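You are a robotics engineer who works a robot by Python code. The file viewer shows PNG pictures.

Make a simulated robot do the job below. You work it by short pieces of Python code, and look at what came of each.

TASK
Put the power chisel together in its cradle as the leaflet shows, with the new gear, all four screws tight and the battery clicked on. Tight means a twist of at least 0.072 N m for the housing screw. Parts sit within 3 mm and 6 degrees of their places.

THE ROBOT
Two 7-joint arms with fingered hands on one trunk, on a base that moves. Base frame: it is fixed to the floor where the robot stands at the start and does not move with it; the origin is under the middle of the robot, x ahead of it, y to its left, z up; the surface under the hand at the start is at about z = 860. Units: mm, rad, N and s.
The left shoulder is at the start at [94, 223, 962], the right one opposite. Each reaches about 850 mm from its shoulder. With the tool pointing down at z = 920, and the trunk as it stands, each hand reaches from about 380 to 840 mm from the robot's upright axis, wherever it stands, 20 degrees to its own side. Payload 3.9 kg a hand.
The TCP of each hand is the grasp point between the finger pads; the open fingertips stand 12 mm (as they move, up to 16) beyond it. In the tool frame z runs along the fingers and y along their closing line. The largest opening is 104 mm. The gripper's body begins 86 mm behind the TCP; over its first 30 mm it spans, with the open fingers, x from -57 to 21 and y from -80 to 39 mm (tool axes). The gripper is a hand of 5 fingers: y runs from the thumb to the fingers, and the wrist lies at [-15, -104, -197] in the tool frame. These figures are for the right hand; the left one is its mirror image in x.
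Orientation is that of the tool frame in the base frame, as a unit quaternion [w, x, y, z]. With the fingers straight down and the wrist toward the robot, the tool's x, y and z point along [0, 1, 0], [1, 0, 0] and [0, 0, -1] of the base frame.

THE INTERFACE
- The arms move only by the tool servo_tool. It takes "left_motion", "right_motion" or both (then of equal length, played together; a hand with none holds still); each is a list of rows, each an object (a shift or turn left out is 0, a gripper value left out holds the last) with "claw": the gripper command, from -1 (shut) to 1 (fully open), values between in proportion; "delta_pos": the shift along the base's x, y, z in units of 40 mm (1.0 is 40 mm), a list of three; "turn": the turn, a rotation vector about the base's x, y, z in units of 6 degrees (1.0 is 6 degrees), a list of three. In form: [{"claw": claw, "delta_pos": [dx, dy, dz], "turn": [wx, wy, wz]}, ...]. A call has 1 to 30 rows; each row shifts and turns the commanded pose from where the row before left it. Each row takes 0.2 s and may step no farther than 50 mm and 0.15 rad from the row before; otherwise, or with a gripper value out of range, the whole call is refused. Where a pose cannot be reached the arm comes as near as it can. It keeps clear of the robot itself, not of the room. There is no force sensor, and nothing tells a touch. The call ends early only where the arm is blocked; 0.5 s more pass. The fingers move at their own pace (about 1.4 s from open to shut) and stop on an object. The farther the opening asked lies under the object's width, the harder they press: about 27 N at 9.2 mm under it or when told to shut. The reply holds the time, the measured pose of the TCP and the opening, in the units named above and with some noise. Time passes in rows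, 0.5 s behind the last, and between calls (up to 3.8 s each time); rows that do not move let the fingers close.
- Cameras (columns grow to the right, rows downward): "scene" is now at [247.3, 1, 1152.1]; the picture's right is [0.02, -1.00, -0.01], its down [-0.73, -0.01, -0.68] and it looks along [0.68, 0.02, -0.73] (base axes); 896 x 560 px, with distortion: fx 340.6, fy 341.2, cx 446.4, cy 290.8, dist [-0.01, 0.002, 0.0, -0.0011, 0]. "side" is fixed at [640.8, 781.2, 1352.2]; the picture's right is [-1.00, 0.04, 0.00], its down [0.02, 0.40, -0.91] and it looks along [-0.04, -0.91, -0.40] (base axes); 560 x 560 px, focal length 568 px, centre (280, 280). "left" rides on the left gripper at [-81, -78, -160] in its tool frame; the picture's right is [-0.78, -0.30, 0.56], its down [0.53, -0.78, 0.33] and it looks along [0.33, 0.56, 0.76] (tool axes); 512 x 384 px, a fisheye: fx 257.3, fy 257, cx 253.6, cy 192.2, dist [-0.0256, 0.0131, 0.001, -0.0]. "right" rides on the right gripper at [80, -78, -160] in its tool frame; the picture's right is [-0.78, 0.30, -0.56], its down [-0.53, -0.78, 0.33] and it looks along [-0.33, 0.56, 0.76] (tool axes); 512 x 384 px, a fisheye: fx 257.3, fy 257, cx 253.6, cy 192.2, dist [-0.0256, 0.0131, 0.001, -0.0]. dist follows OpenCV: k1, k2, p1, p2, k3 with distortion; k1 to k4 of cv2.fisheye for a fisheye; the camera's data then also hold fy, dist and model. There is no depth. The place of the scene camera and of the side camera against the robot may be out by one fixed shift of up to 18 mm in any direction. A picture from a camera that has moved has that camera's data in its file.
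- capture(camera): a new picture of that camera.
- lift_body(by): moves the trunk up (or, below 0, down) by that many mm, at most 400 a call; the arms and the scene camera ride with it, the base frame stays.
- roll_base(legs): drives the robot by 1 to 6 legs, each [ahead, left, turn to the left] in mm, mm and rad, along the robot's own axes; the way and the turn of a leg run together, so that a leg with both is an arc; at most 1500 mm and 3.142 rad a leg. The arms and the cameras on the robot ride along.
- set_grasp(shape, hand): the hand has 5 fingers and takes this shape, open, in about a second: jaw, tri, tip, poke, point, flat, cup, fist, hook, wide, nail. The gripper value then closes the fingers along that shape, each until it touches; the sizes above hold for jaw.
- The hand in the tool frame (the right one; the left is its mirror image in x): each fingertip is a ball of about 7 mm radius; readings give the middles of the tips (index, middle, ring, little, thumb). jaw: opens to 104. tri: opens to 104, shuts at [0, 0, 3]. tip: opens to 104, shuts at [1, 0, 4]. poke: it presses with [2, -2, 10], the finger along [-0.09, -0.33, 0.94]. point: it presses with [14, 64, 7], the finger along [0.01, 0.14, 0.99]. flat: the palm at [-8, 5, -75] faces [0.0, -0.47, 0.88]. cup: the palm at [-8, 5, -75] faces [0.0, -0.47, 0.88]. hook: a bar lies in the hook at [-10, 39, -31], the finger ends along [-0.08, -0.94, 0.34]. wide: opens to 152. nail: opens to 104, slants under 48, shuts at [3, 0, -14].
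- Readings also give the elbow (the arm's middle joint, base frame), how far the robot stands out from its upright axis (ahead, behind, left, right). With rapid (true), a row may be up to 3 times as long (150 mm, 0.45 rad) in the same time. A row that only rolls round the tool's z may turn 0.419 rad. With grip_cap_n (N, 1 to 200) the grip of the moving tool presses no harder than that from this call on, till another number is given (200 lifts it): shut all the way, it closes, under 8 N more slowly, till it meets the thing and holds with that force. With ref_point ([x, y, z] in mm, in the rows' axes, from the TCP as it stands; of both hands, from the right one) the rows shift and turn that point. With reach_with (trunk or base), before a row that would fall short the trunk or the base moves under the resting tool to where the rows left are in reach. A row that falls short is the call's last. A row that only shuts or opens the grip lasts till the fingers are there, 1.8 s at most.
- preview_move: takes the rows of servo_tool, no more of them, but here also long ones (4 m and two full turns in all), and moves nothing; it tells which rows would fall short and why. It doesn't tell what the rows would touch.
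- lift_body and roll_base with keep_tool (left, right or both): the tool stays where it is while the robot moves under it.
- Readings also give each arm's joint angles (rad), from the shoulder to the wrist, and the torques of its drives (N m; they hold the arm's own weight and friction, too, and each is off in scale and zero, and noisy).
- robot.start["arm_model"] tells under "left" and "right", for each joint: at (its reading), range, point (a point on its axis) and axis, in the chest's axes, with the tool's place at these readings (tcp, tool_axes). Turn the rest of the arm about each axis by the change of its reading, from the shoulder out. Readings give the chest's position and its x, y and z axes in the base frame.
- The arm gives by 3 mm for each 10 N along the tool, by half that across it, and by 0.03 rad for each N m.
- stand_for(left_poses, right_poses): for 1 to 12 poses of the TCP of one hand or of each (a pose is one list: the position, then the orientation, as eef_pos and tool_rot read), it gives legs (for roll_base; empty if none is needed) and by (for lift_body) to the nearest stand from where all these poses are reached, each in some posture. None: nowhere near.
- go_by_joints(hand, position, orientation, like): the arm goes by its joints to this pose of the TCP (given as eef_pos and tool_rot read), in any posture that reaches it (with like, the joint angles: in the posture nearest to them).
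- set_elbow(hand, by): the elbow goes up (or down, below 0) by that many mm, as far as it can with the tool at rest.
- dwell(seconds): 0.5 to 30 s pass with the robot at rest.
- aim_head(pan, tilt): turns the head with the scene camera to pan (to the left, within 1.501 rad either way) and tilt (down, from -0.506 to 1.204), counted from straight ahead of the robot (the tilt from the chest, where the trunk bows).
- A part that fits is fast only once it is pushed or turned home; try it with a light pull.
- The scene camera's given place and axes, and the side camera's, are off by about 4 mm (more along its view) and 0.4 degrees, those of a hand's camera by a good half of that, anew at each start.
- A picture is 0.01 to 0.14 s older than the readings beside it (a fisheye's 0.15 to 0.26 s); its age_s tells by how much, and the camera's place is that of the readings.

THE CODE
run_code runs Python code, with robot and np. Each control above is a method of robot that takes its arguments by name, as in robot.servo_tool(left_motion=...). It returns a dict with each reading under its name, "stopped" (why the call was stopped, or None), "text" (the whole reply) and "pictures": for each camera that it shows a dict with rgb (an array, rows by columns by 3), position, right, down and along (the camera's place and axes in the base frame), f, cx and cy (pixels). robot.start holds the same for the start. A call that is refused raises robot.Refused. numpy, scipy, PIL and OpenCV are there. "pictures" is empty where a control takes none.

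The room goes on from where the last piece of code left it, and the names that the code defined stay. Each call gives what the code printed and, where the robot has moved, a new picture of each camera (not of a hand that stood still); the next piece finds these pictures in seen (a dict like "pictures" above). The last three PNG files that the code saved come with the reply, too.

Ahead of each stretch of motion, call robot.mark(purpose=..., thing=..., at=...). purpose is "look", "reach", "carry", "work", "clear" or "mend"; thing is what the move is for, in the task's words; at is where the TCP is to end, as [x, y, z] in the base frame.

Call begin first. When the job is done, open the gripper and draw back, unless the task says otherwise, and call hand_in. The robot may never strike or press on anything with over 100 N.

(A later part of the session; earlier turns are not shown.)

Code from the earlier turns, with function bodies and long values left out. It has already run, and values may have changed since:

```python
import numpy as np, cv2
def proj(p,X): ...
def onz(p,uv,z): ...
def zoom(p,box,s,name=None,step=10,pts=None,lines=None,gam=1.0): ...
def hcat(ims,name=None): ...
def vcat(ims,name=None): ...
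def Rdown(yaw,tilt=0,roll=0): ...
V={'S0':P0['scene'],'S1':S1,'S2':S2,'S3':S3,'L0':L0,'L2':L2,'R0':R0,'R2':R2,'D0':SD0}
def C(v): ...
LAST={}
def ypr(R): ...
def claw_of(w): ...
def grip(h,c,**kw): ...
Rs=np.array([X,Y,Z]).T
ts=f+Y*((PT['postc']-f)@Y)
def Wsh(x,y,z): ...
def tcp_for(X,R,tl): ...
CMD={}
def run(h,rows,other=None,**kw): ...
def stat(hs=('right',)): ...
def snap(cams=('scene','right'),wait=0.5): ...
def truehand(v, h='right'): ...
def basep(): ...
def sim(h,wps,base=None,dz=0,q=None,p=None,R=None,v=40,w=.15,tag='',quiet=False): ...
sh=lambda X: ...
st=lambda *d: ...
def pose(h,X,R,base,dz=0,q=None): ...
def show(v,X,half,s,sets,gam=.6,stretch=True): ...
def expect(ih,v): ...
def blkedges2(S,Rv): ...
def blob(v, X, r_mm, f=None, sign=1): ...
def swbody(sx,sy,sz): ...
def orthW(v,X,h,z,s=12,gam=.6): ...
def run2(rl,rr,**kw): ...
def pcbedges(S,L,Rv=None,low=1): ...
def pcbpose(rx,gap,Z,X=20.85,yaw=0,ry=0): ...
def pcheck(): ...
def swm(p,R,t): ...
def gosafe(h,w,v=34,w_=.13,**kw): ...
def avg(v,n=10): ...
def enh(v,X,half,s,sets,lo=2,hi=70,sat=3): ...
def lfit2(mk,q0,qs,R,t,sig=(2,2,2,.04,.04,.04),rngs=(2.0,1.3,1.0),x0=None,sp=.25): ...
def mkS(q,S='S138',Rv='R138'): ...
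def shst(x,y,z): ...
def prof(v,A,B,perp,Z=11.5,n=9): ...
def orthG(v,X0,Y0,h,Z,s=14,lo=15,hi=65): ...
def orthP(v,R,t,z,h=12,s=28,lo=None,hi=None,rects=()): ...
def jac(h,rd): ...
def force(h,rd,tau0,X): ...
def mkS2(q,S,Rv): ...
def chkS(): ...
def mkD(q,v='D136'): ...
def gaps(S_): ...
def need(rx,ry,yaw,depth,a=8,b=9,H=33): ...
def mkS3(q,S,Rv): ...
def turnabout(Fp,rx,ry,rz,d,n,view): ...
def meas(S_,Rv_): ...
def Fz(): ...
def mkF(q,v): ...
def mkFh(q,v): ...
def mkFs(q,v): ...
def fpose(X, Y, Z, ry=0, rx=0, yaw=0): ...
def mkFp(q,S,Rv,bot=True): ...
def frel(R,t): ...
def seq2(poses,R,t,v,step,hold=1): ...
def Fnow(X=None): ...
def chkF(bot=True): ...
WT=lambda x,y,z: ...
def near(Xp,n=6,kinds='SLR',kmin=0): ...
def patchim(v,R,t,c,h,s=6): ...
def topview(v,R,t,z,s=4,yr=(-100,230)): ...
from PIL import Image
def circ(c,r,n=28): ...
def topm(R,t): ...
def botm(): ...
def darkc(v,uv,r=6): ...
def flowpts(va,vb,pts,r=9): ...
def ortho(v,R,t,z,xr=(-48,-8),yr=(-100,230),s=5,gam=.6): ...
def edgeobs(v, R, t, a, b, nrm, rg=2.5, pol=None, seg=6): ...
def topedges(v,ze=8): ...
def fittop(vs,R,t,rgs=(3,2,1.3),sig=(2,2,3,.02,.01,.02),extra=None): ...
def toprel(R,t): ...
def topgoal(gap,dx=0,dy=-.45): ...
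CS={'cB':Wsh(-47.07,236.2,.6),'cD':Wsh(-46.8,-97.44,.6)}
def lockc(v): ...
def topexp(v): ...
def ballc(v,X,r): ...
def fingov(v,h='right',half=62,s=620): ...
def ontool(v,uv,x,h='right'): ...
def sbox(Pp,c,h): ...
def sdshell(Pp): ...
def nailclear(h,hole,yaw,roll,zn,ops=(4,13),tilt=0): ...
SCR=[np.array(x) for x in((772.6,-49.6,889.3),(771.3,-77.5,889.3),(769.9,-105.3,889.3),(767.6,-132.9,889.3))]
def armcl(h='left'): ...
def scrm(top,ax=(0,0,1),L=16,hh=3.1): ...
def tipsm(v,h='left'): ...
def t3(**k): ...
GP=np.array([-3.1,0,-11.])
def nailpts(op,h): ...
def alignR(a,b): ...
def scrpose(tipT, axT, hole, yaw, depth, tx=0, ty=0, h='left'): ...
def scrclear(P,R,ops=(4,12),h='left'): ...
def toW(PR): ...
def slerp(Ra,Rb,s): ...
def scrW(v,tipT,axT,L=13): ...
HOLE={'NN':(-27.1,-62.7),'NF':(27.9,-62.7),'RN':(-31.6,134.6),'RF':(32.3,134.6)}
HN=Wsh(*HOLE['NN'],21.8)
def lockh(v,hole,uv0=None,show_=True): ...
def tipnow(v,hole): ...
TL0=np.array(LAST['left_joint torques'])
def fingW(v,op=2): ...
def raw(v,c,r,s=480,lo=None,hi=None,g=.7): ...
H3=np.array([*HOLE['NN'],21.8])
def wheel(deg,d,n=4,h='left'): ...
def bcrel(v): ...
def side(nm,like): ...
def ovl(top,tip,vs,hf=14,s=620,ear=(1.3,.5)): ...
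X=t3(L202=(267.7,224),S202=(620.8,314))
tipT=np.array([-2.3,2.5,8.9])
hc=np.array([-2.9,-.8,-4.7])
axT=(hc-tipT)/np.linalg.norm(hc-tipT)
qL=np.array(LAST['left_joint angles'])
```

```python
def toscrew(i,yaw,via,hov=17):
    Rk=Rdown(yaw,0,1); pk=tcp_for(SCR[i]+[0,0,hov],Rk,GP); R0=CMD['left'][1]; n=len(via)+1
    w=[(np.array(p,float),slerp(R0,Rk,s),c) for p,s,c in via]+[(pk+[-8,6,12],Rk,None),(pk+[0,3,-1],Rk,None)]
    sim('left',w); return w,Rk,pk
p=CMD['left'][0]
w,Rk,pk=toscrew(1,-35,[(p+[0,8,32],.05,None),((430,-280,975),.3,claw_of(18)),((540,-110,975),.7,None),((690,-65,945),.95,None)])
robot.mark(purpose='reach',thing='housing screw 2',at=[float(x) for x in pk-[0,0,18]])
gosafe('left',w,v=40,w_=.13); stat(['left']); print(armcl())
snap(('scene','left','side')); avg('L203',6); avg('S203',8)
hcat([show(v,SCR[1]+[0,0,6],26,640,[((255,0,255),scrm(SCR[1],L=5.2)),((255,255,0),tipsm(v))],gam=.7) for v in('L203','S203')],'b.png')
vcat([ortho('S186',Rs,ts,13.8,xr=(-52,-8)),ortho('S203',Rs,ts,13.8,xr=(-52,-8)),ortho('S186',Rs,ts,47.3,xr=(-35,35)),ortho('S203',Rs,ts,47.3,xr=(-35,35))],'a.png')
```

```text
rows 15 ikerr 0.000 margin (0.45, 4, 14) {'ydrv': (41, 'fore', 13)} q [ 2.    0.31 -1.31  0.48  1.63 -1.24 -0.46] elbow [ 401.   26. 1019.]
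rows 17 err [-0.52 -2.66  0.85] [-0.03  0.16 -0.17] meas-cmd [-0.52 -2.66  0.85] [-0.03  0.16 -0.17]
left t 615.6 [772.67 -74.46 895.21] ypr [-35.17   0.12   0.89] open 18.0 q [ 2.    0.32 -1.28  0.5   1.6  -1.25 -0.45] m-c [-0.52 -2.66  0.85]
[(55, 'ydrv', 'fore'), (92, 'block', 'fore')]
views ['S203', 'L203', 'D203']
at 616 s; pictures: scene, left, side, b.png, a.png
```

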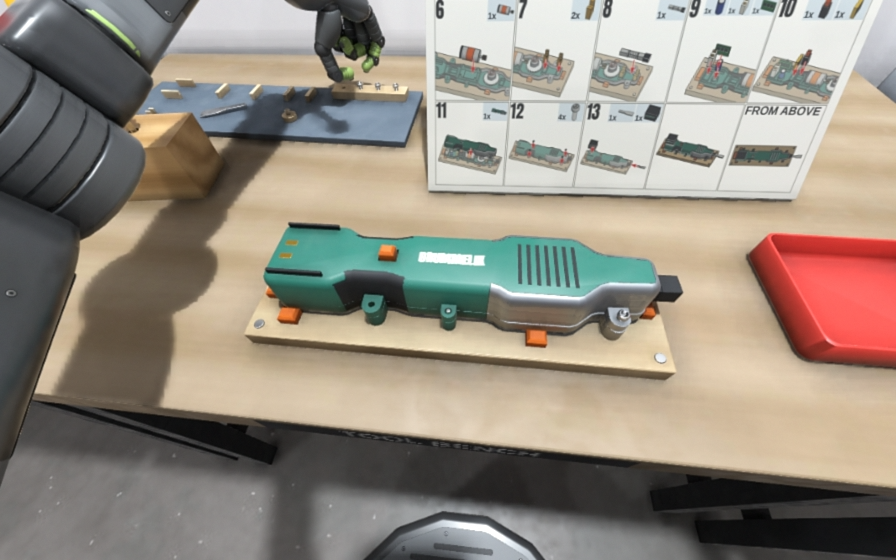

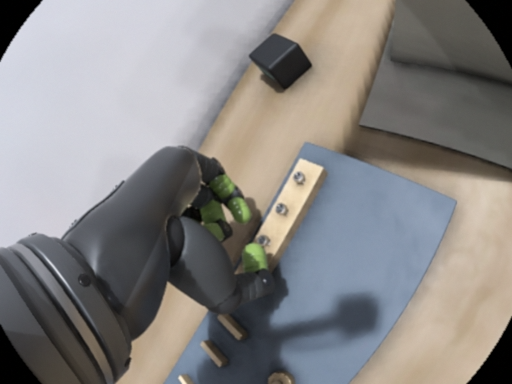

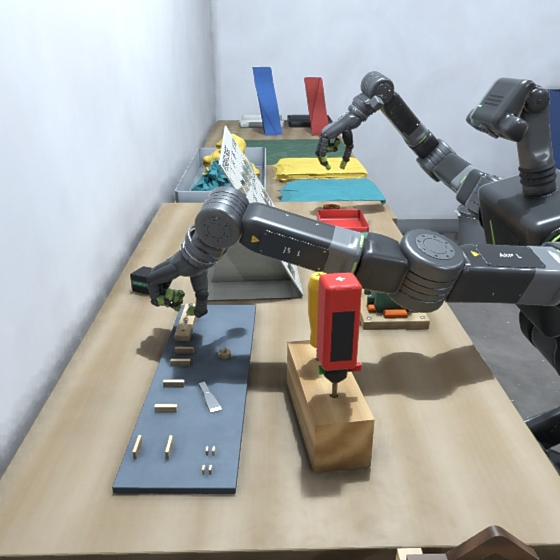

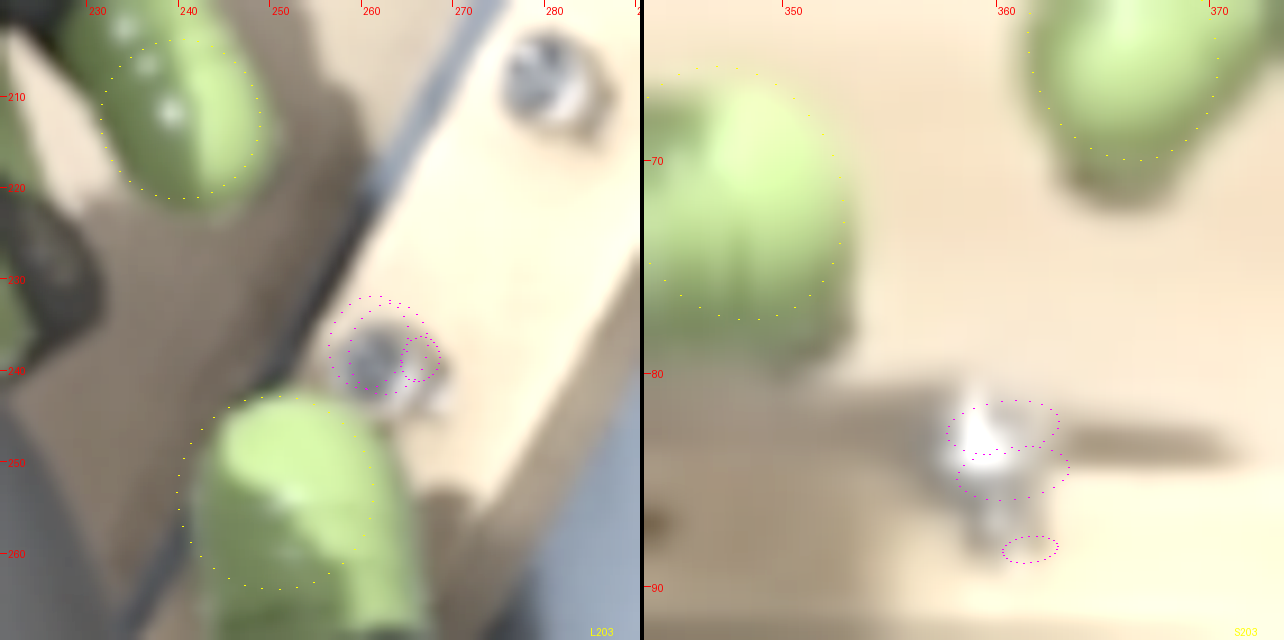

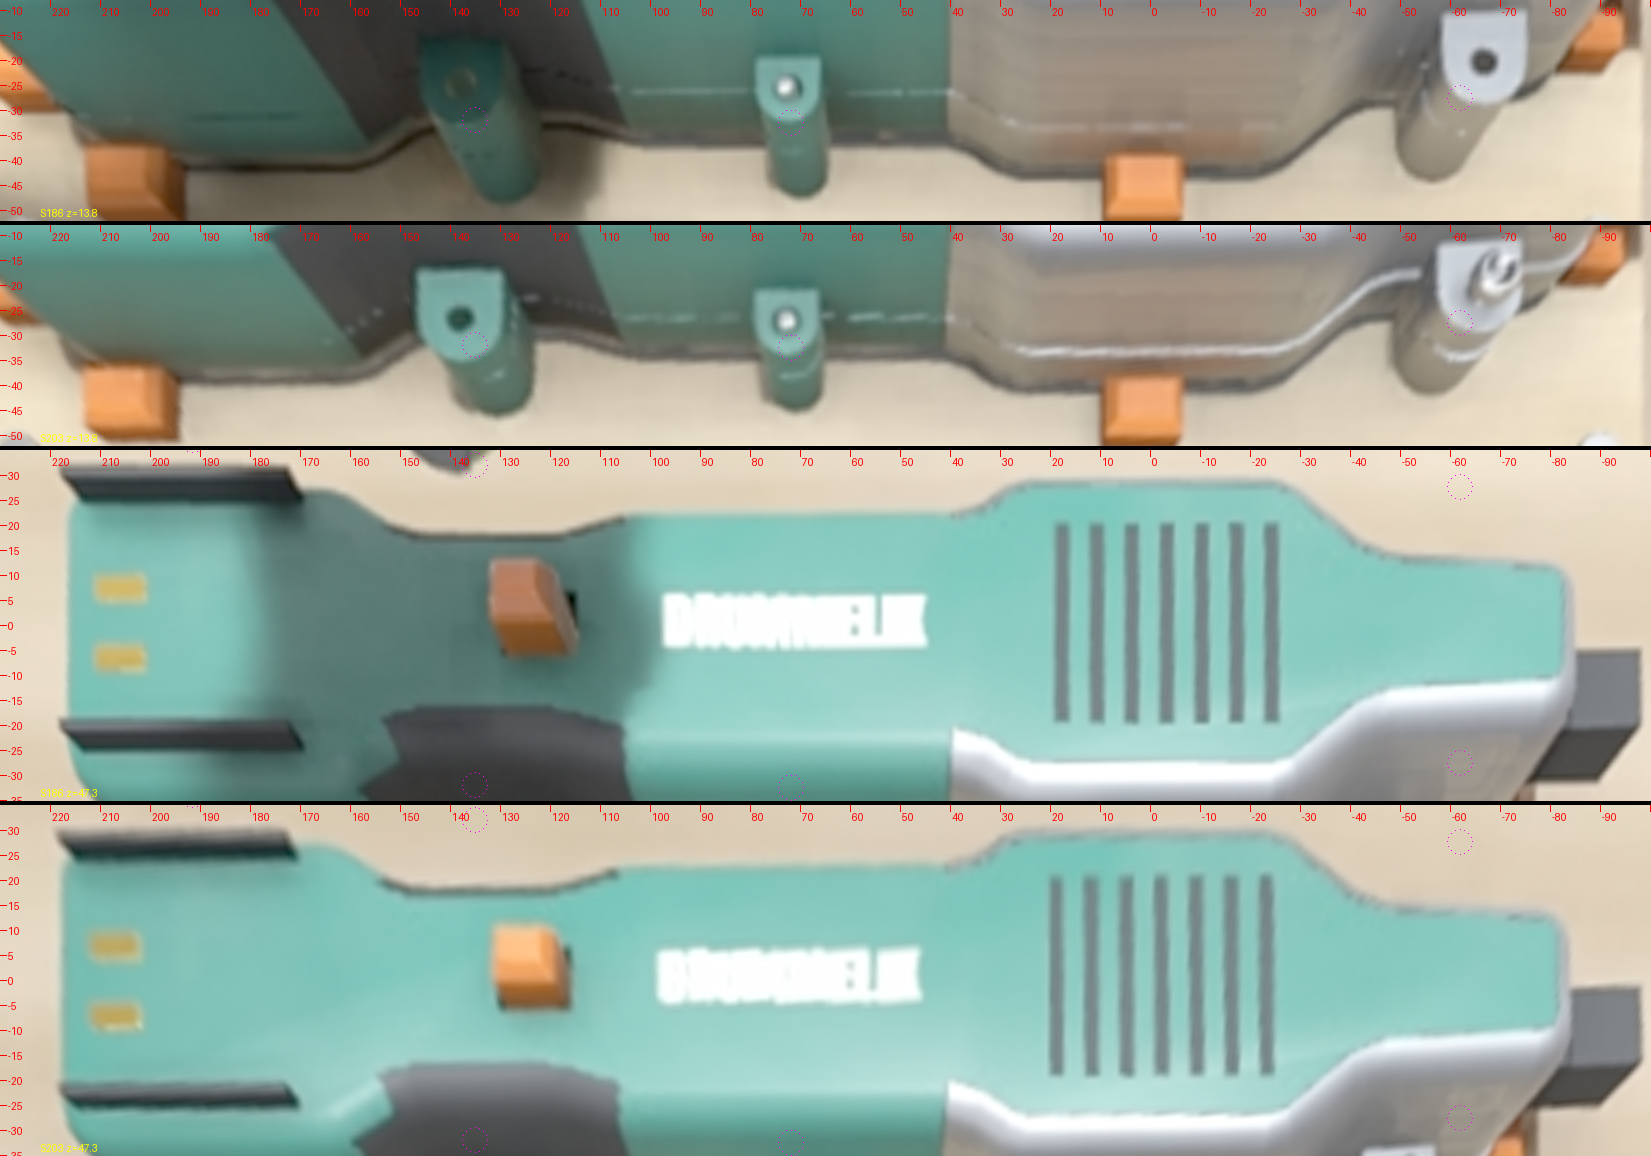

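```python
def screwrel(v,uv,z=889.4):
    X=onz(C(v),np.array(uv,float),z); print('screw',X,'tool',V[v]['left_R'].T@(X-V[v]['left_P'])); return X
X=screwrel('L203',(261,239))
d=tcp_for([X[0],X[1],887.8],Rk,GP)-V['L203']['left_P']; print(d); p=CMD['left'][0].copy(); TL0=np.array(LAST['left_joint torques'])
gosafe('left',[(p+[d[0],d[1],-7],Rk,None),(p+d,Rk,None)],v=6); stat(['left']); print(LAST['left_fingertips'],force('left',LAST,TL0,SCR[1])[0])
snap(('scene','left'),wait=0); avg('L204',6); avg('S204',6)
hcat([show(v,SCR[1],22,640,[((255,0,255),scrm(V['L204']['left_P']+V['L204']['left_R']@[-3.1,0,-12.6],L=5.2)),((255,255,0),tipsm(v))],gam=.7) for v in('L204','S204')],'b.png')
```

```text
screw [770.11 -76.24 889.4 ] tool [-2.87 -1.42  5.83]
[ -0.88   1.25 -18.42]
rows 5 err [ 0.18 -2.68 -0.16] [-0.04 -0.03 -0.13] meas-cmd [ 0.18 -2.68 -0.16] [-0.04 -0.03 -0.13]
left t 618.1 [772.49 -73.24 875.78] ypr [-35.13  -0.05   0.99] open 18.0 q [ 1.96  0.36 -1.28  0.59  1.59 -1.22 -0.41] m-c [ 0.18 -2.68 -0.16]
[[-3.2, 16.5, -13.9], [9.4, -2.8, -47.2], [25.5, -7.4, -55.6], [36.0, -7.8, -61.8], [-1.7, -16.7, -14.8]] [-0.55 -0.07  2.72]
views ['S204', 'L204']
at 618 s; pictures: scene, left, side, b.png
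```

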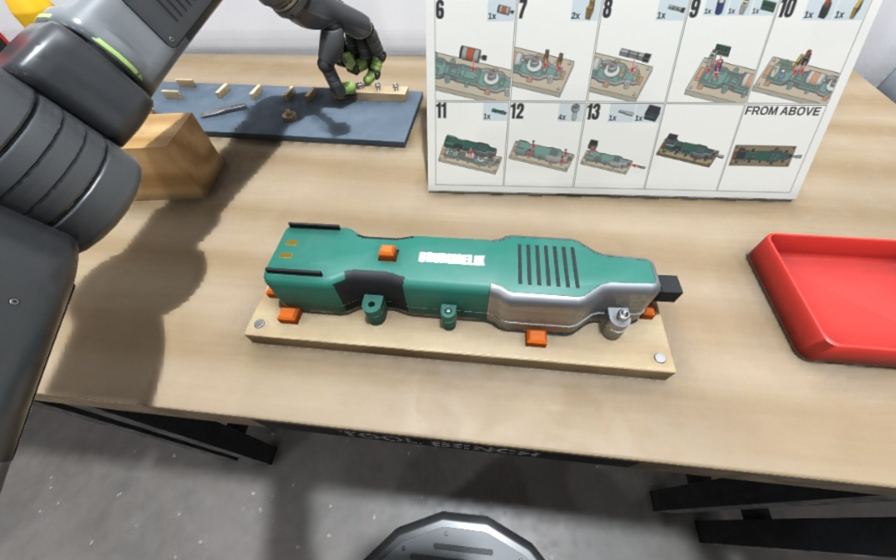

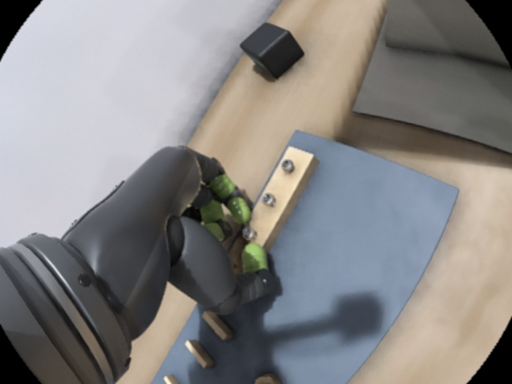

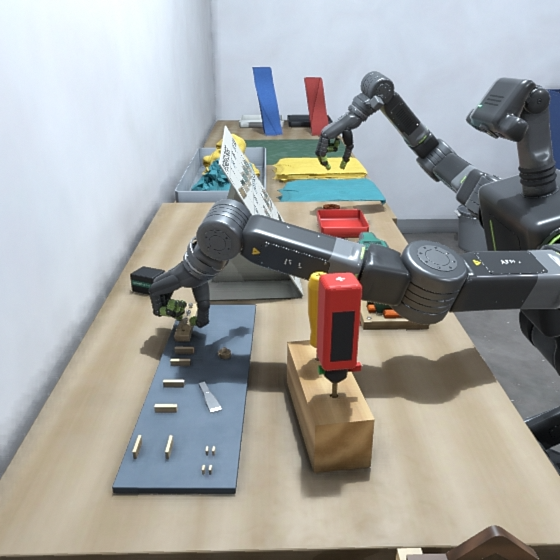

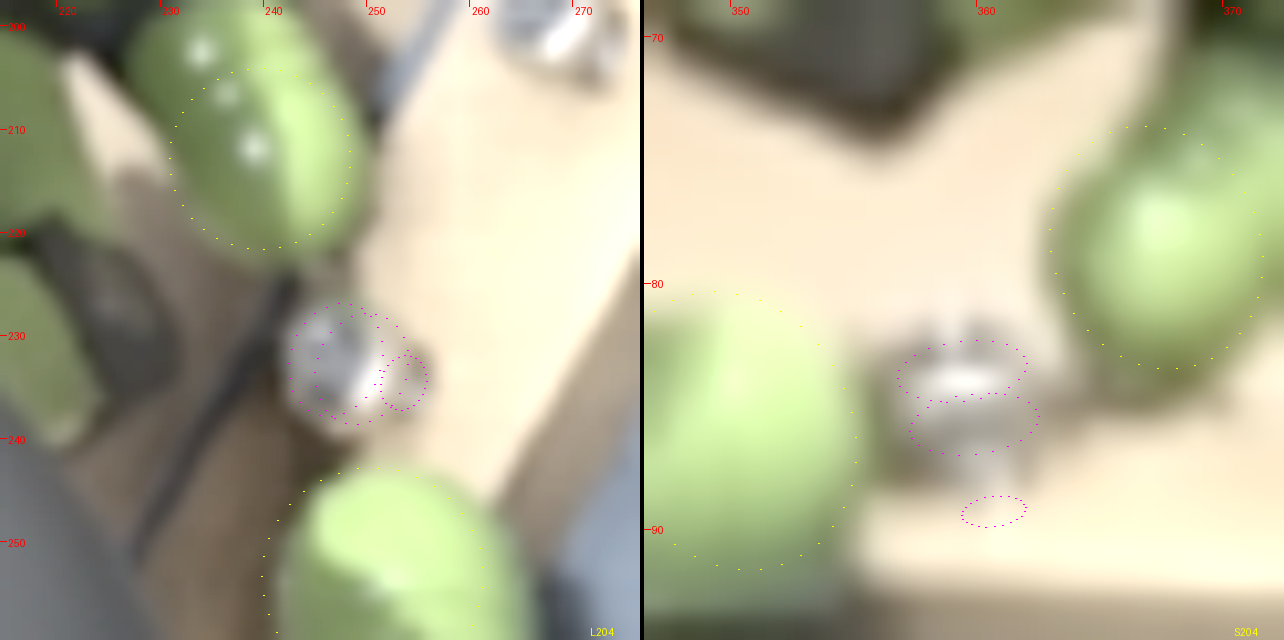

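```python
grip('left',-1,grip_cap_n=5); stat(['left']); print(LAST['left_fingertips'])
robot.mark(purpose='carry',thing='housing screw 2',at=[432.,-382.,905.])
run('left',[st(0,-1.5,7),st(0,0,8),st(0,0,8),st(0,0,8)]); stat(['left']); print(LAST['left_fingertips'])
snap(('scene','left','side'),wait=0); avg('L205',8); avg('S205',8); avg('D205',10)
hcat([show(v,V['L205']['left_P']+V['L205']['left_R']@[-3,0,-2],hf,620,[((255,0,255),scrW('L205',tipT,axT,L=12))],gam=.7) for v,hf in(('L205',18),('S205',18),('D205',25))],'b.png')
```

```text
left t 619.7 [772.42 -73.03 875.47] ypr [-35.09  -0.     0.96] open 5.4 q [ 1.96  0.36 -1.28  0.59  1.59 -1.22 -0.41] m-c [ 0.11 -2.48 -0.46]
[[-3.8, 7.9, -14.3], [8.6, -3.2, -52.5], [25.6, -7.5, -60.3], [35.5, -7.6, -66.4], [-2.7, -11.6, -15.7]]
left t 621.0 [772.7  -74.91 907.28] ypr [-35.13  -0.07   0.97] open 2.9 q [ 2.02  0.31 -1.26  0.49  1.59 -1.27 -0.45] m-c [ 0.39 -2.85  0.34]
[[-3.1, 6.9, -14.1], [8.5, -3.2, -54.2], [25.9, -6.1, -60.8], [37.3, -7.2, -66.7], [-2.8, -10.4, -14.9]]
views ['S205', 'L205', 'D205']
at 621 s; pictures: scene, left, side, b.png
```

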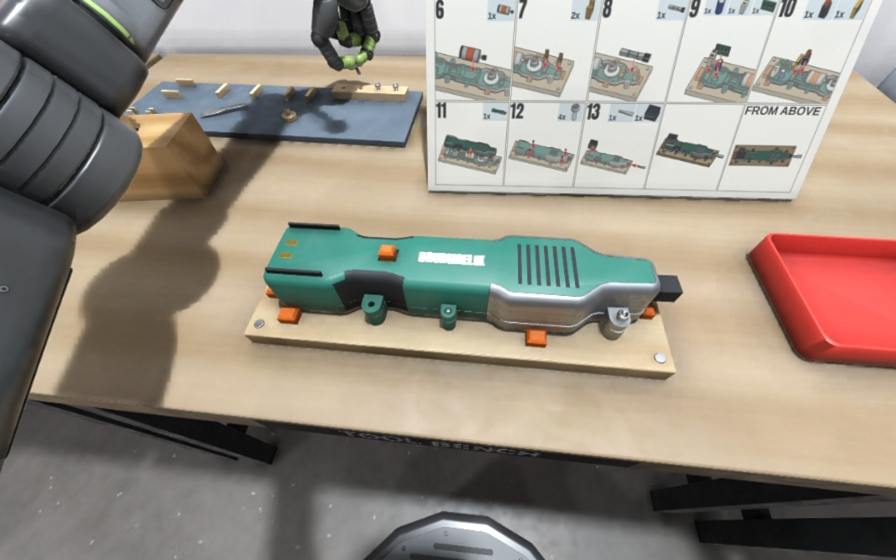

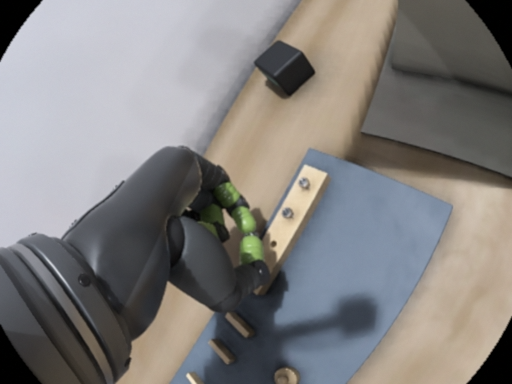

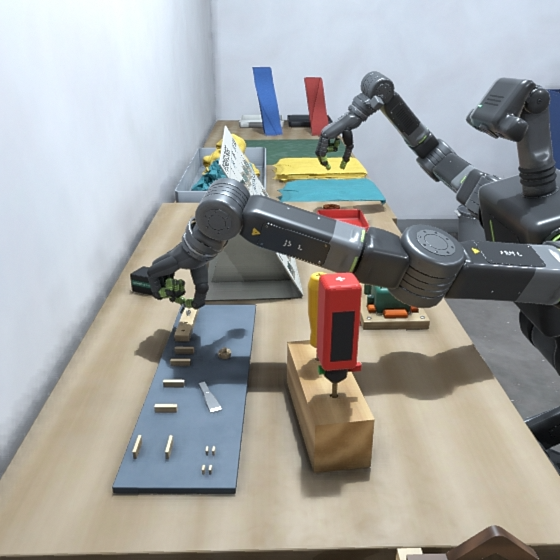

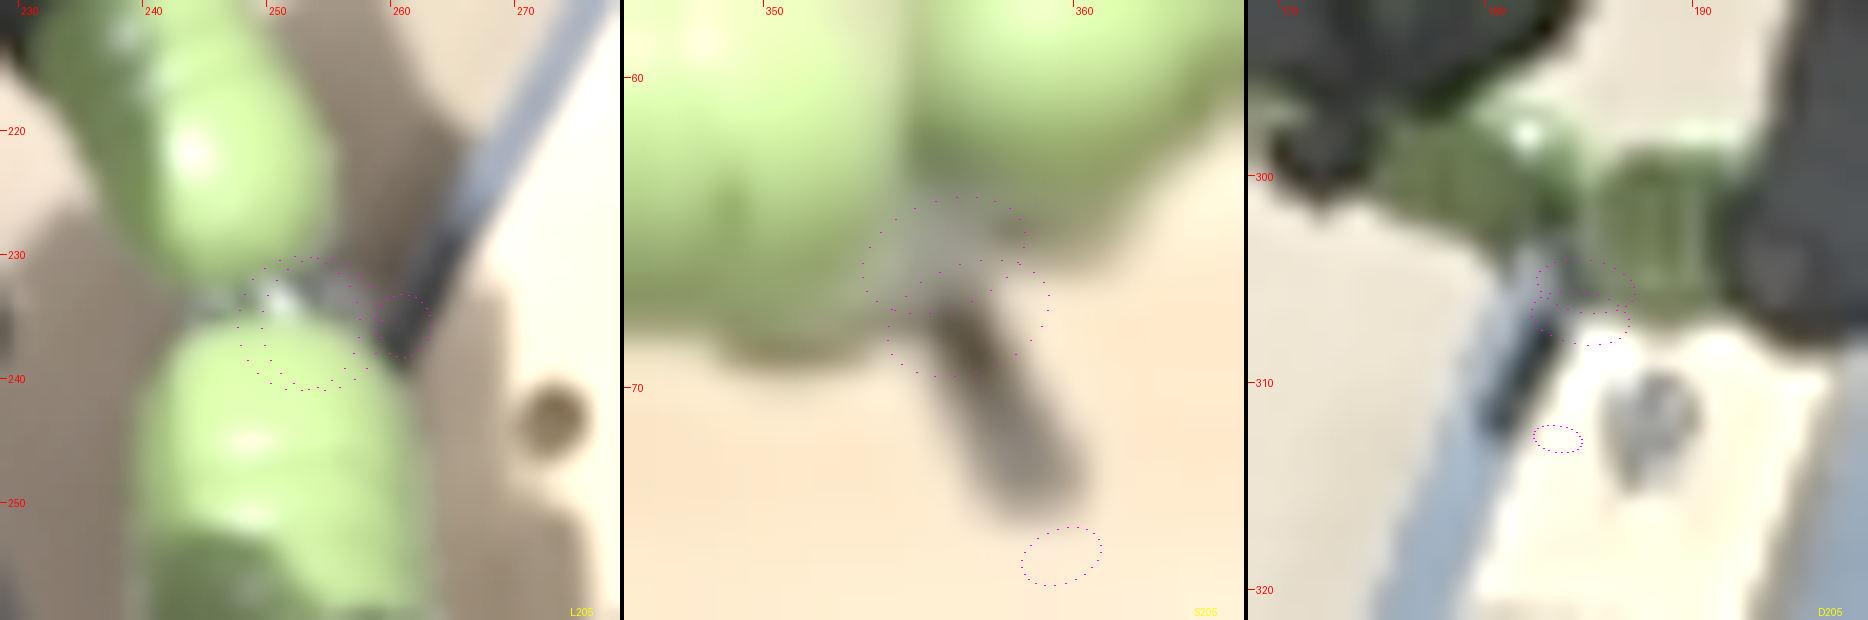

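```python
P,R=V['L205']['left_P'],V['L205']['left_R']
a=t3(S205=(358.7,73),D205=(180.2,311.7)); b=t3(S205=(355.7,65.3),D205=(183.6,304.5)); print(R.T@(a-P),R.T@(b-P),np.linalg.norm(a-b))
HOLE['NF']=(28.9,-61.6); HOLE['RF']=(32.2,135.7); HOLE['RN']=(-31.7,135.7)
tipT=np.array([-.5,3.5,7.5]); hc=np.array([-2.5,-.8,-6]); axT=(hc-tipT)/np.linalg.norm(hc-tipT)
Pn,Rn=toW(scrpose(tipT,axT,HOLE['NF'],-98,-20,4,-2)); print(Pn,ypr(Rn)); R0=CMD['left'][1]
w=[(np.array([700.,-65,950]),slerp(R0,Rn,.1),None),(np.array([530.,-120,975]),slerp(R0,Rn,.35),None),(np.array([440.,-270,975]),slerp(R0,Rn,.8),None),(Pn+[0,10,18],Rn,None),(Pn+[0,3,0],Rn,None)]
sim('left',w)
```

```text
[1.97 5.37 6.82] [-1.93  0.22 -6.55] 14.852945835759234
[ 433.17 -381.43  927.71] [-101.77   18.76  -12.94]
 rows 15 ikerr 0.000 margin (0.3, 6, 13) {'ydrv': (44, 'fore', 1)} q [ 2.06 -0.03 -1.27  1.24  1.98 -1.69 -0.28] elbow [ 408.  -83. 1037.]
at 621 s; pictures: none, as the robot has not moved
```

```python
gosafe('left',w,v=36,w_=.12); stat(['left']); print(LAST['left_fingertips'])
snap(('scene','left','side')); avg('L206',8); avg('S206',10); avg('D206',20)
HN=Wsh(*HOLE['NF'],21.8); H3=np.array([*HOLE['NF'],21.8])
hcat([show(v,HN+[0,0,20],hf,640,[((255,0,255),scrW('L206',tipT,axT,L=12)),((255,255,0),[circ(HN,2.4),circ(HN,8,50)])],gam=.7) for v,hf in(('L206',26),('S206',26),('D206',40))],'b.png')
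```

```text
rows 18 err [-0.11 -3.75 -1.19] [-0.04 -0.1   0.18] meas-cmd [-0.11 -3.75 -1.19] [-0.04 -0.1   0.18]
left t 625.1 [ 433.07 -382.18  926.52] ypr [-101.56   18.75  -12.82] open 2.1 q [ 2.09 -0.02 -1.31  1.24  2.02 -1.65 -0.29] m-c [-0.11 -3.75 -1.19]
[[-3.1, 6.9, -14.1], [8.3, -3.2, -57.0], [25.4, -5.5, -63.5], [37.0, -5.4, -68.3], [-2.8, -10.4, -14.9]]
views ['S206', 'L206', 'D206']
at 626 s; pictures: scene, left, side, b.png
```

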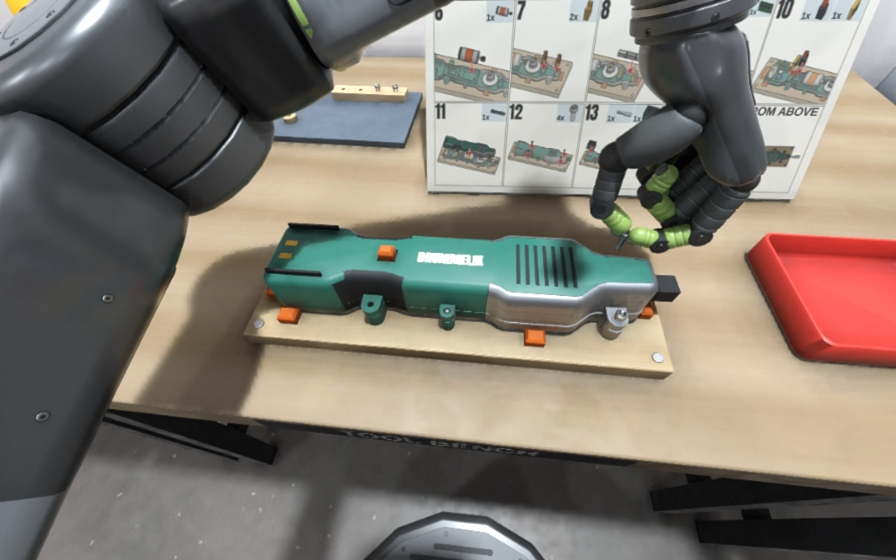

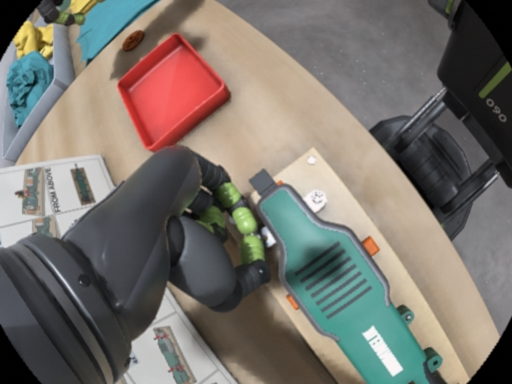

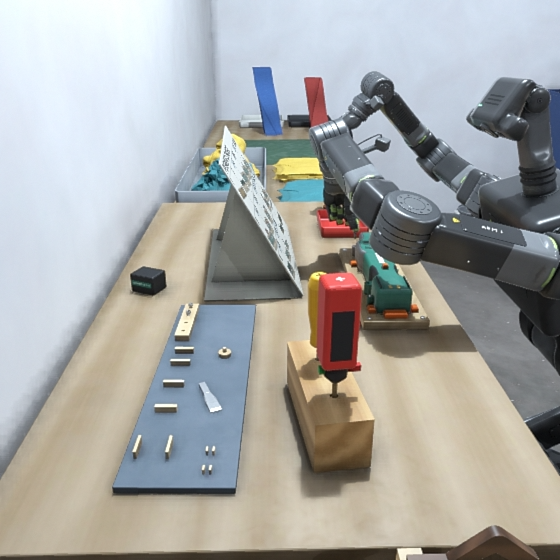

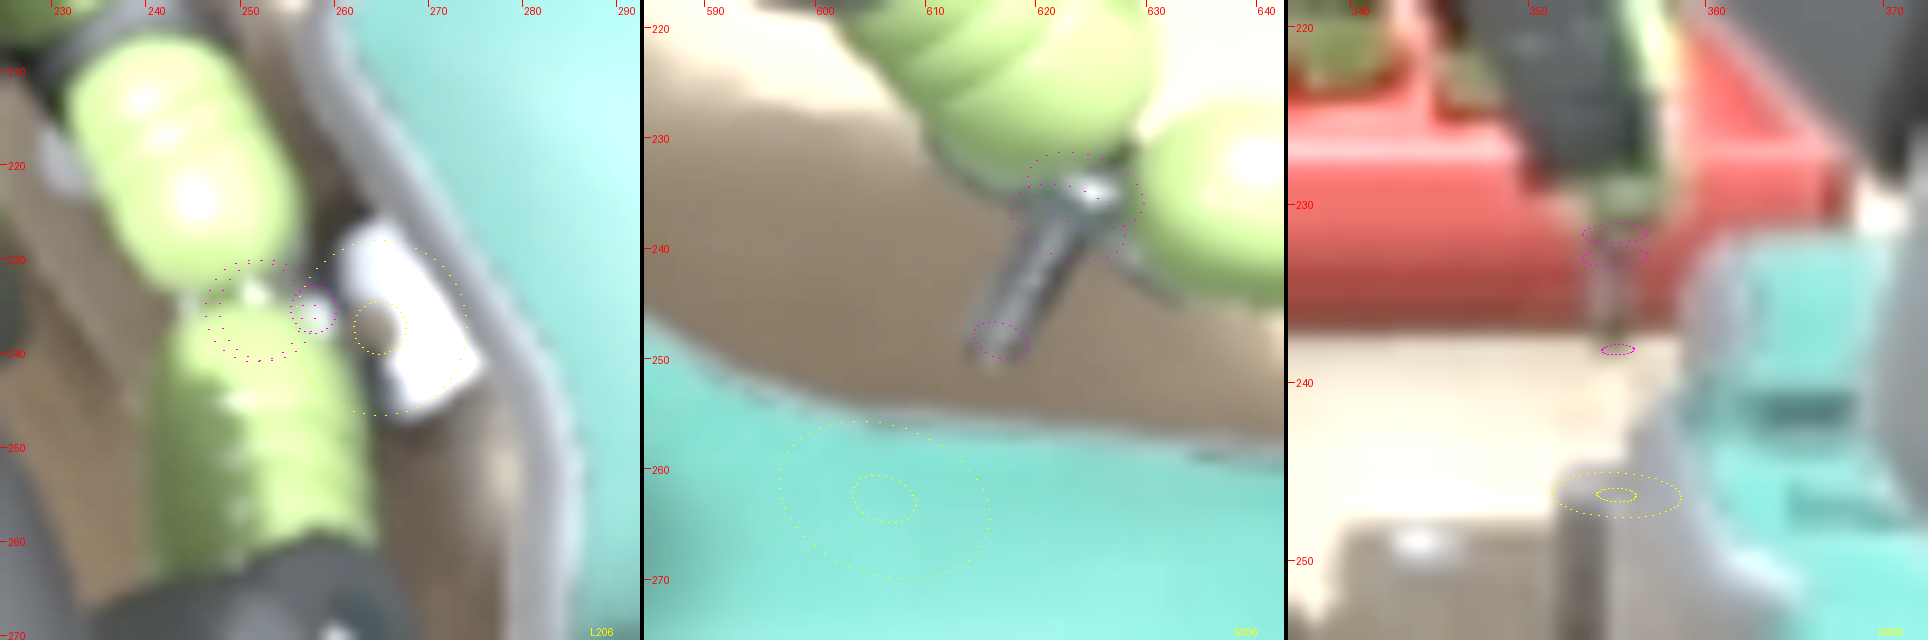

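```python
hcat([raw('S206',(620,243),13,620,g=1),raw('D206',(355,240),13,620,g=1),raw('L206',(262,237),13,620,hi=255,g=.7)],'a.png')
A=V['D206']['f32']; print('D shank rows'); 
for y in range(233,240): print(y,A[y,351:359,0].round(),A[y,351:359,1].round())
print('D ear'); 
for y in range(245,250): print(y,A[y,349:356].mean(1).round())
print('ear left edge model',min(proj(C('D206'),circ(HN,8,90))[:,0]))
print([(blob('S206',X,4)-proj(C('S206'),X)).round(2) for X in CS.values()])
a=t3(S206=(616.3,248.7),D206=(354.5,238)); b=t3(S206=(622.7,237.3),D206=(354.4,232.7)); print(sh(a)-H3,sh(b)-H3,[(proj(C(v),a)-u).round(2) for v,u in(('S206',(616.3,248.7)),('D206',(354.5,238)))])
lockh('L206',HOLE['NF'],(264.6,237.6)); tipnow('L206',HOLE['NF'])
```

```text
D shank rows
233 [120. 115. 104.  86.  72.  93. 111. 116.] [42. 44. 52. 56. 44. 47. 47. 46.]
234 [104. 100.  95.  95.  83.  93. 104. 106.] [34. 34. 45. 63. 54. 46. 41. 43.]
235 [100.  97.  92.  97.  86.  95.  97. 102.] [37. 39. 47. 69. 60. 53. 41. 50.]
236 [86. 84. 81. 89. 75. 81. 82. 89.] [37. 37. 46. 67. 55. 49. 39. 50.]
237 [86. 84. 80. 74. 61. 80. 93. 96.] [55. 55. 58. 60. 48. 59. 64. 70.]
238 [155. 155. 149. 111.  94. 143. 165. 162.] [139. 138. 135. 100.  84. 129. 148. 147.]
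239 [168. 168. 167. 158. 161. 163. 163. 157.] [156. 155. 154. 146. 149. 150. 151. 149.]
D ear
245 [188. 189. 190. 158. 133. 125. 113.]
246 [194. 193. 180. 128. 125. 114. 102.]
247 [197. 197. 181.  97.  84.  92. 116.]
248 [129. 130. 127.  76.  62.  70. 104.]
249 [ 88.  89.  90.  69.  60.  66. 100.]
ear left edge model 351.3189350960204
[array([-0.11,  0.25]), array([ 0.12, -0.14])]
[ 1.19 -2.47 18.1 ] [ 2.2  -2.95 30.5 ] [array([ 0.5 , -0.73]), array([0.19, 0.26])]
L206 2 holes; px before [ 0.2 -0.3 -0.1 -0.4] after [ 0.1  0.  -0.1 -0.1]
tip rel hole [ 0.29 -2.44 18.26] axis meets top at [-0.96 -1.82] slant [ 3.9 -1.9]
at 626 s; pictures: a.png
```

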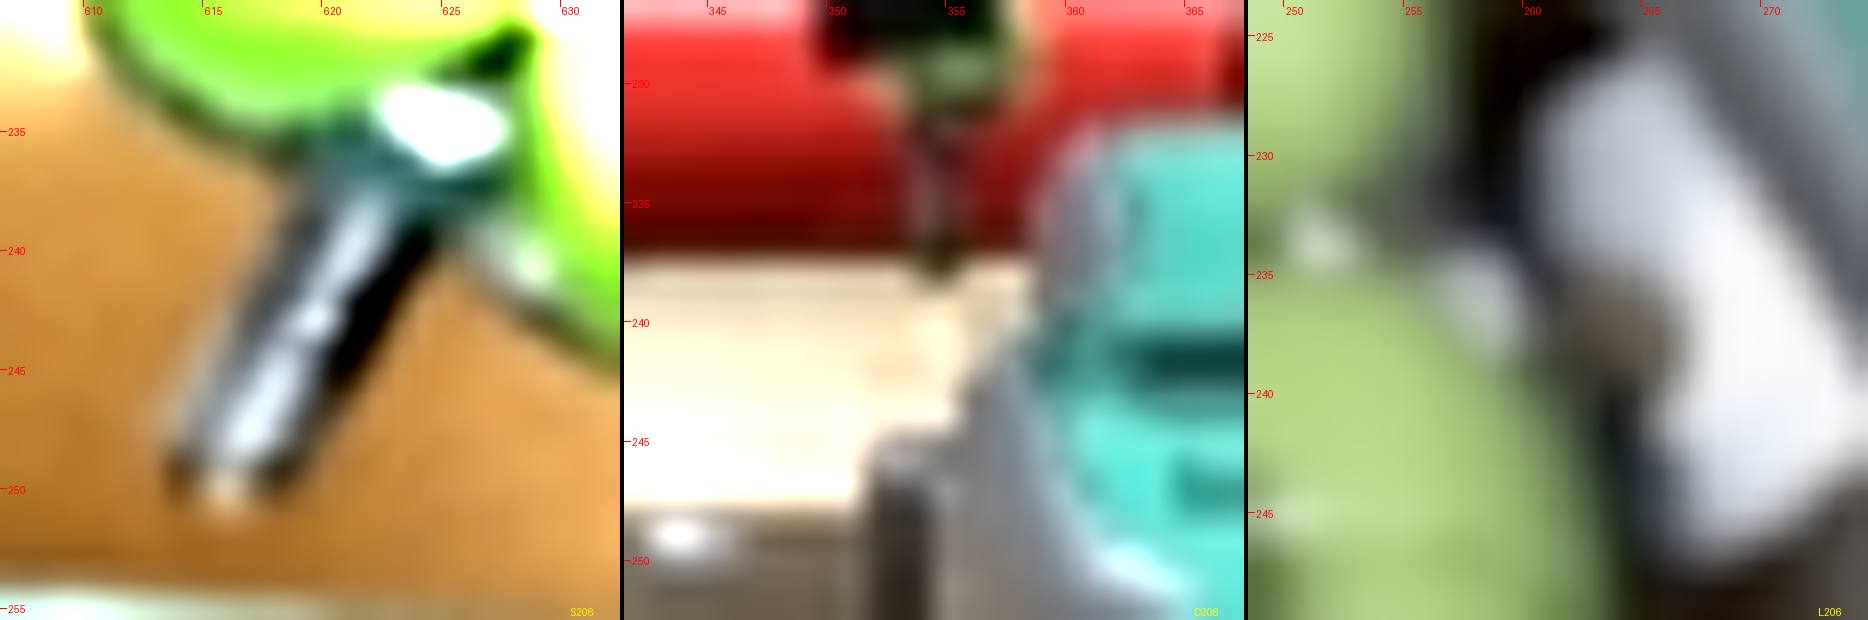

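```python
a=t3(S206=(616.2,248.9),D206=(354.45,238.5)); b=t3(S206=(622.7,237.5),D206=(354.35,233.2)); print(sh(a)-H3,sh(b)-H3,[(proj(C(v),a)-u).round(2) for v,u in(('S206',(616.2,248.9)),('D206',(354.45,238.5)))],proj(C('L206'),a))
P,R=truehand('L206','left'); tipT=R.T@(a-P); axT=R.T@(b-a)/np.linalg.norm(b-a); print(tipT,axT); t,u,hit=tipnow('L206',HOLE['NF'])
print([scrclear(sh(P)+[-(t[0]-H3[0]),-(t[1]-H3[1]),H3[2]-t[2]-dd],Rs.T@R,ops=(1,7)) for dd in(0,3,5)])
d=H3+u*3/u[2]-t; print(d); TL0=np.array(LAST['left_joint torques'])
run('left',[shst(d[0]/2,d[1]/2,d[2]/4)]*2+[shst(0,0,d[2]/4)]*2); stat(['left'])
snap(('scene','left','side'),wait=0); avg('L207',8); avg('S207',8); avg('D207',20); print(force('left',LAST,TL0,HN)[0])
lockh('L207',HOLE['NF']); tipnow('L207',HOLE['NF'])
hcat([show(v,HN+[0,0,8],hf,640,[((255,0,255),scrW('L207',tipT,axT,L=12)),((255,255,0),[circ(HN,2.4),circ(HN,8,50)])],gam=.7) for v,hf in(('L207',16),('S207',20),('D207',28))],'b.png')
```

```text
[ 1.49 -2.57 17.2 ] [ 2.4  -3.15 29.5 ] [array([ 0.24, -0.47]), array([0.08, 0.13])] [256.82 236.16]
[0.9  3.75 8.24] [-0.13 -0.29 -0.95]
tip rel hole [ 1.49 -2.57 17.2 ] axis meets top at [ 0.22 -1.75] slant [ 4.2 -2.7]
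[(3.8, 'i0.5'), (3.8, 'i0.5'), (3.8, 'i0.5')]
[ -1.27   2.43 -14.2 ]
left t 627.7 [ 431.3  -380.22  912.3 ] ypr [-101.81   18.81  -12.95] open 0.1 q [ 2.06 -0.   -1.32  1.28  2.   -1.64 -0.28] m-c [-0.65 -4.24 -1.21]
views ['S207', 'L207', 'D207']
[-0.57  0.09 -0.56]
L207 1 holes; px before [-1.  -1.6] after [-0. -0.]
tip rel hole [-0.14 -0.81  3.89] axis meets top at [-0.43 -0.62] slant [ 4.3 -2.7]
at 628 s; pictures: scene, left, side, b.png
```

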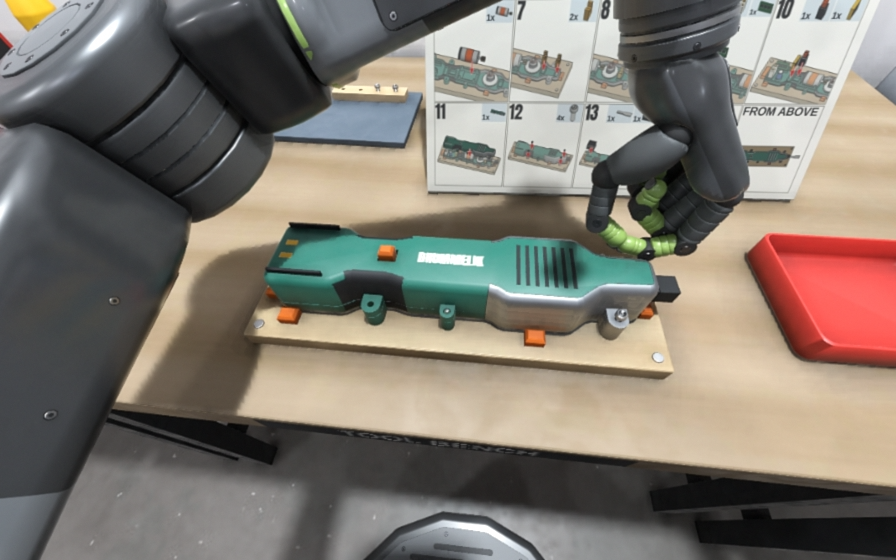

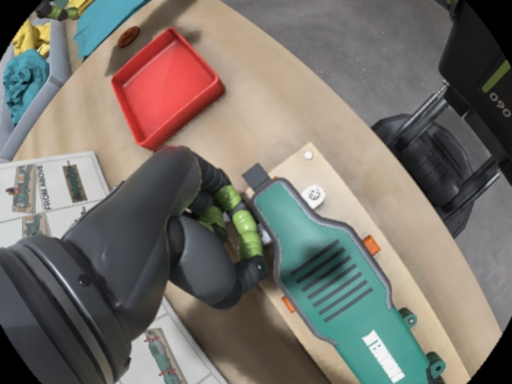

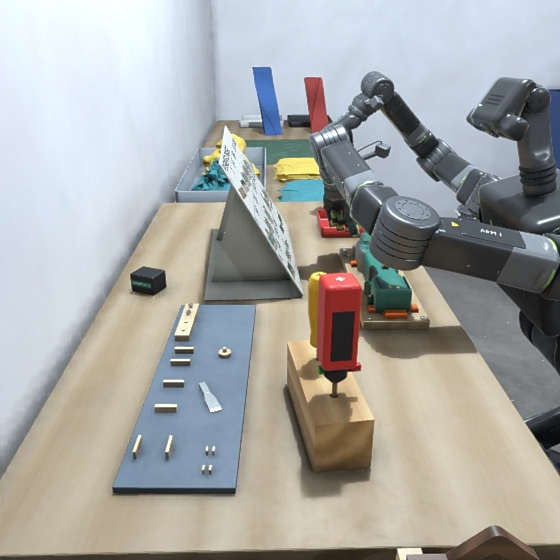

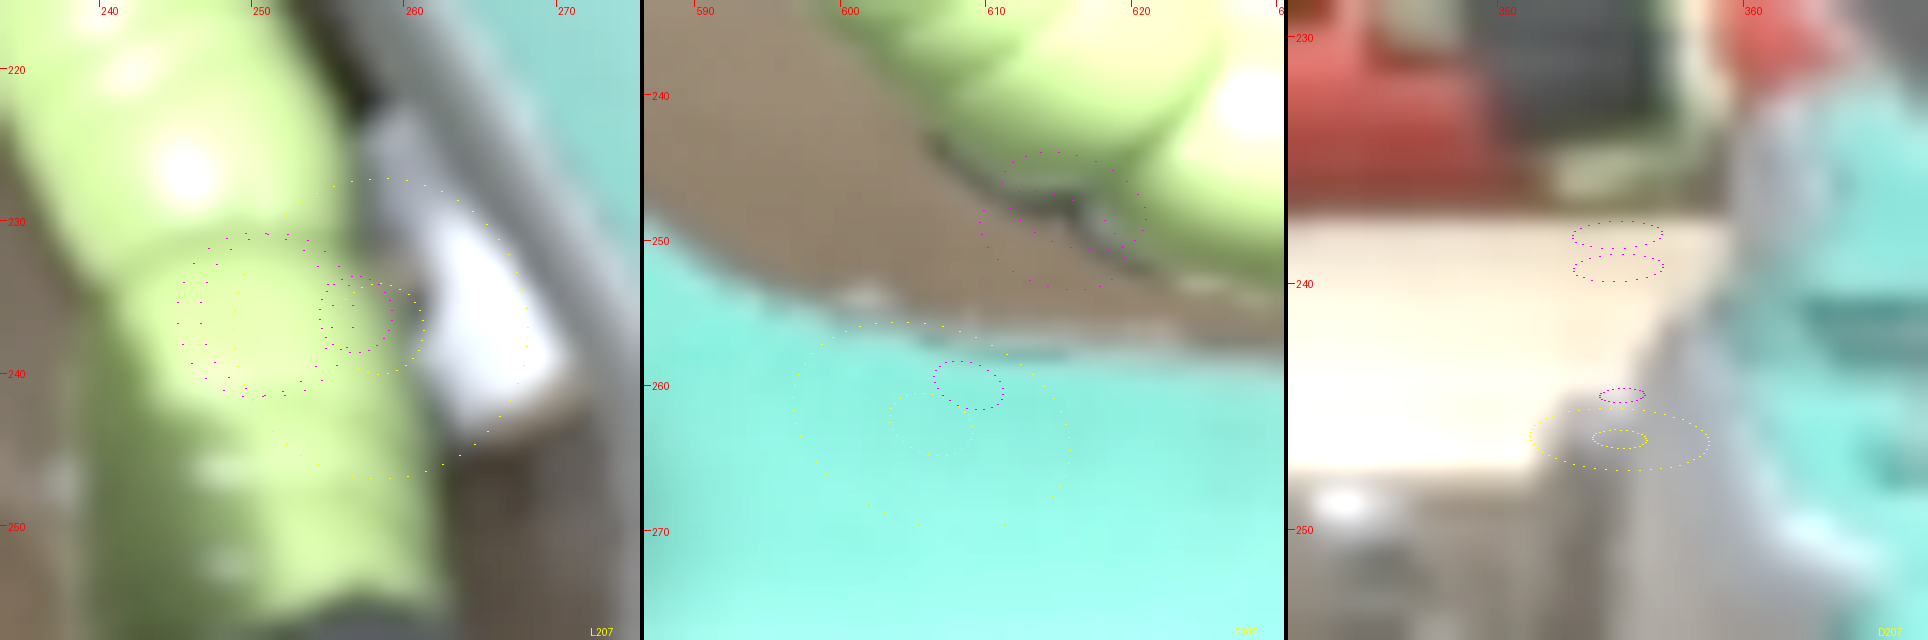

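```python
Image.fromarray(V['L207']['rgb']).resize((1536,1152),Image.BICUBIC).save('a.png')
hcat([zoom(C(v),(300,205,440,335),6,'x.png',step=20) or Image.open('x.png').copy() for v in('D206','D207')],'b.png')
df=np.abs(V['S207']['f32']-V['S206']['f32']).mean(2); Image.fromarray(np.clip(df*6,0,255).astype(np.uint8)).resize((1344,840)).save('c.png')
```

```text
at 628 s; pictures: x.png, b.png, c.png
```

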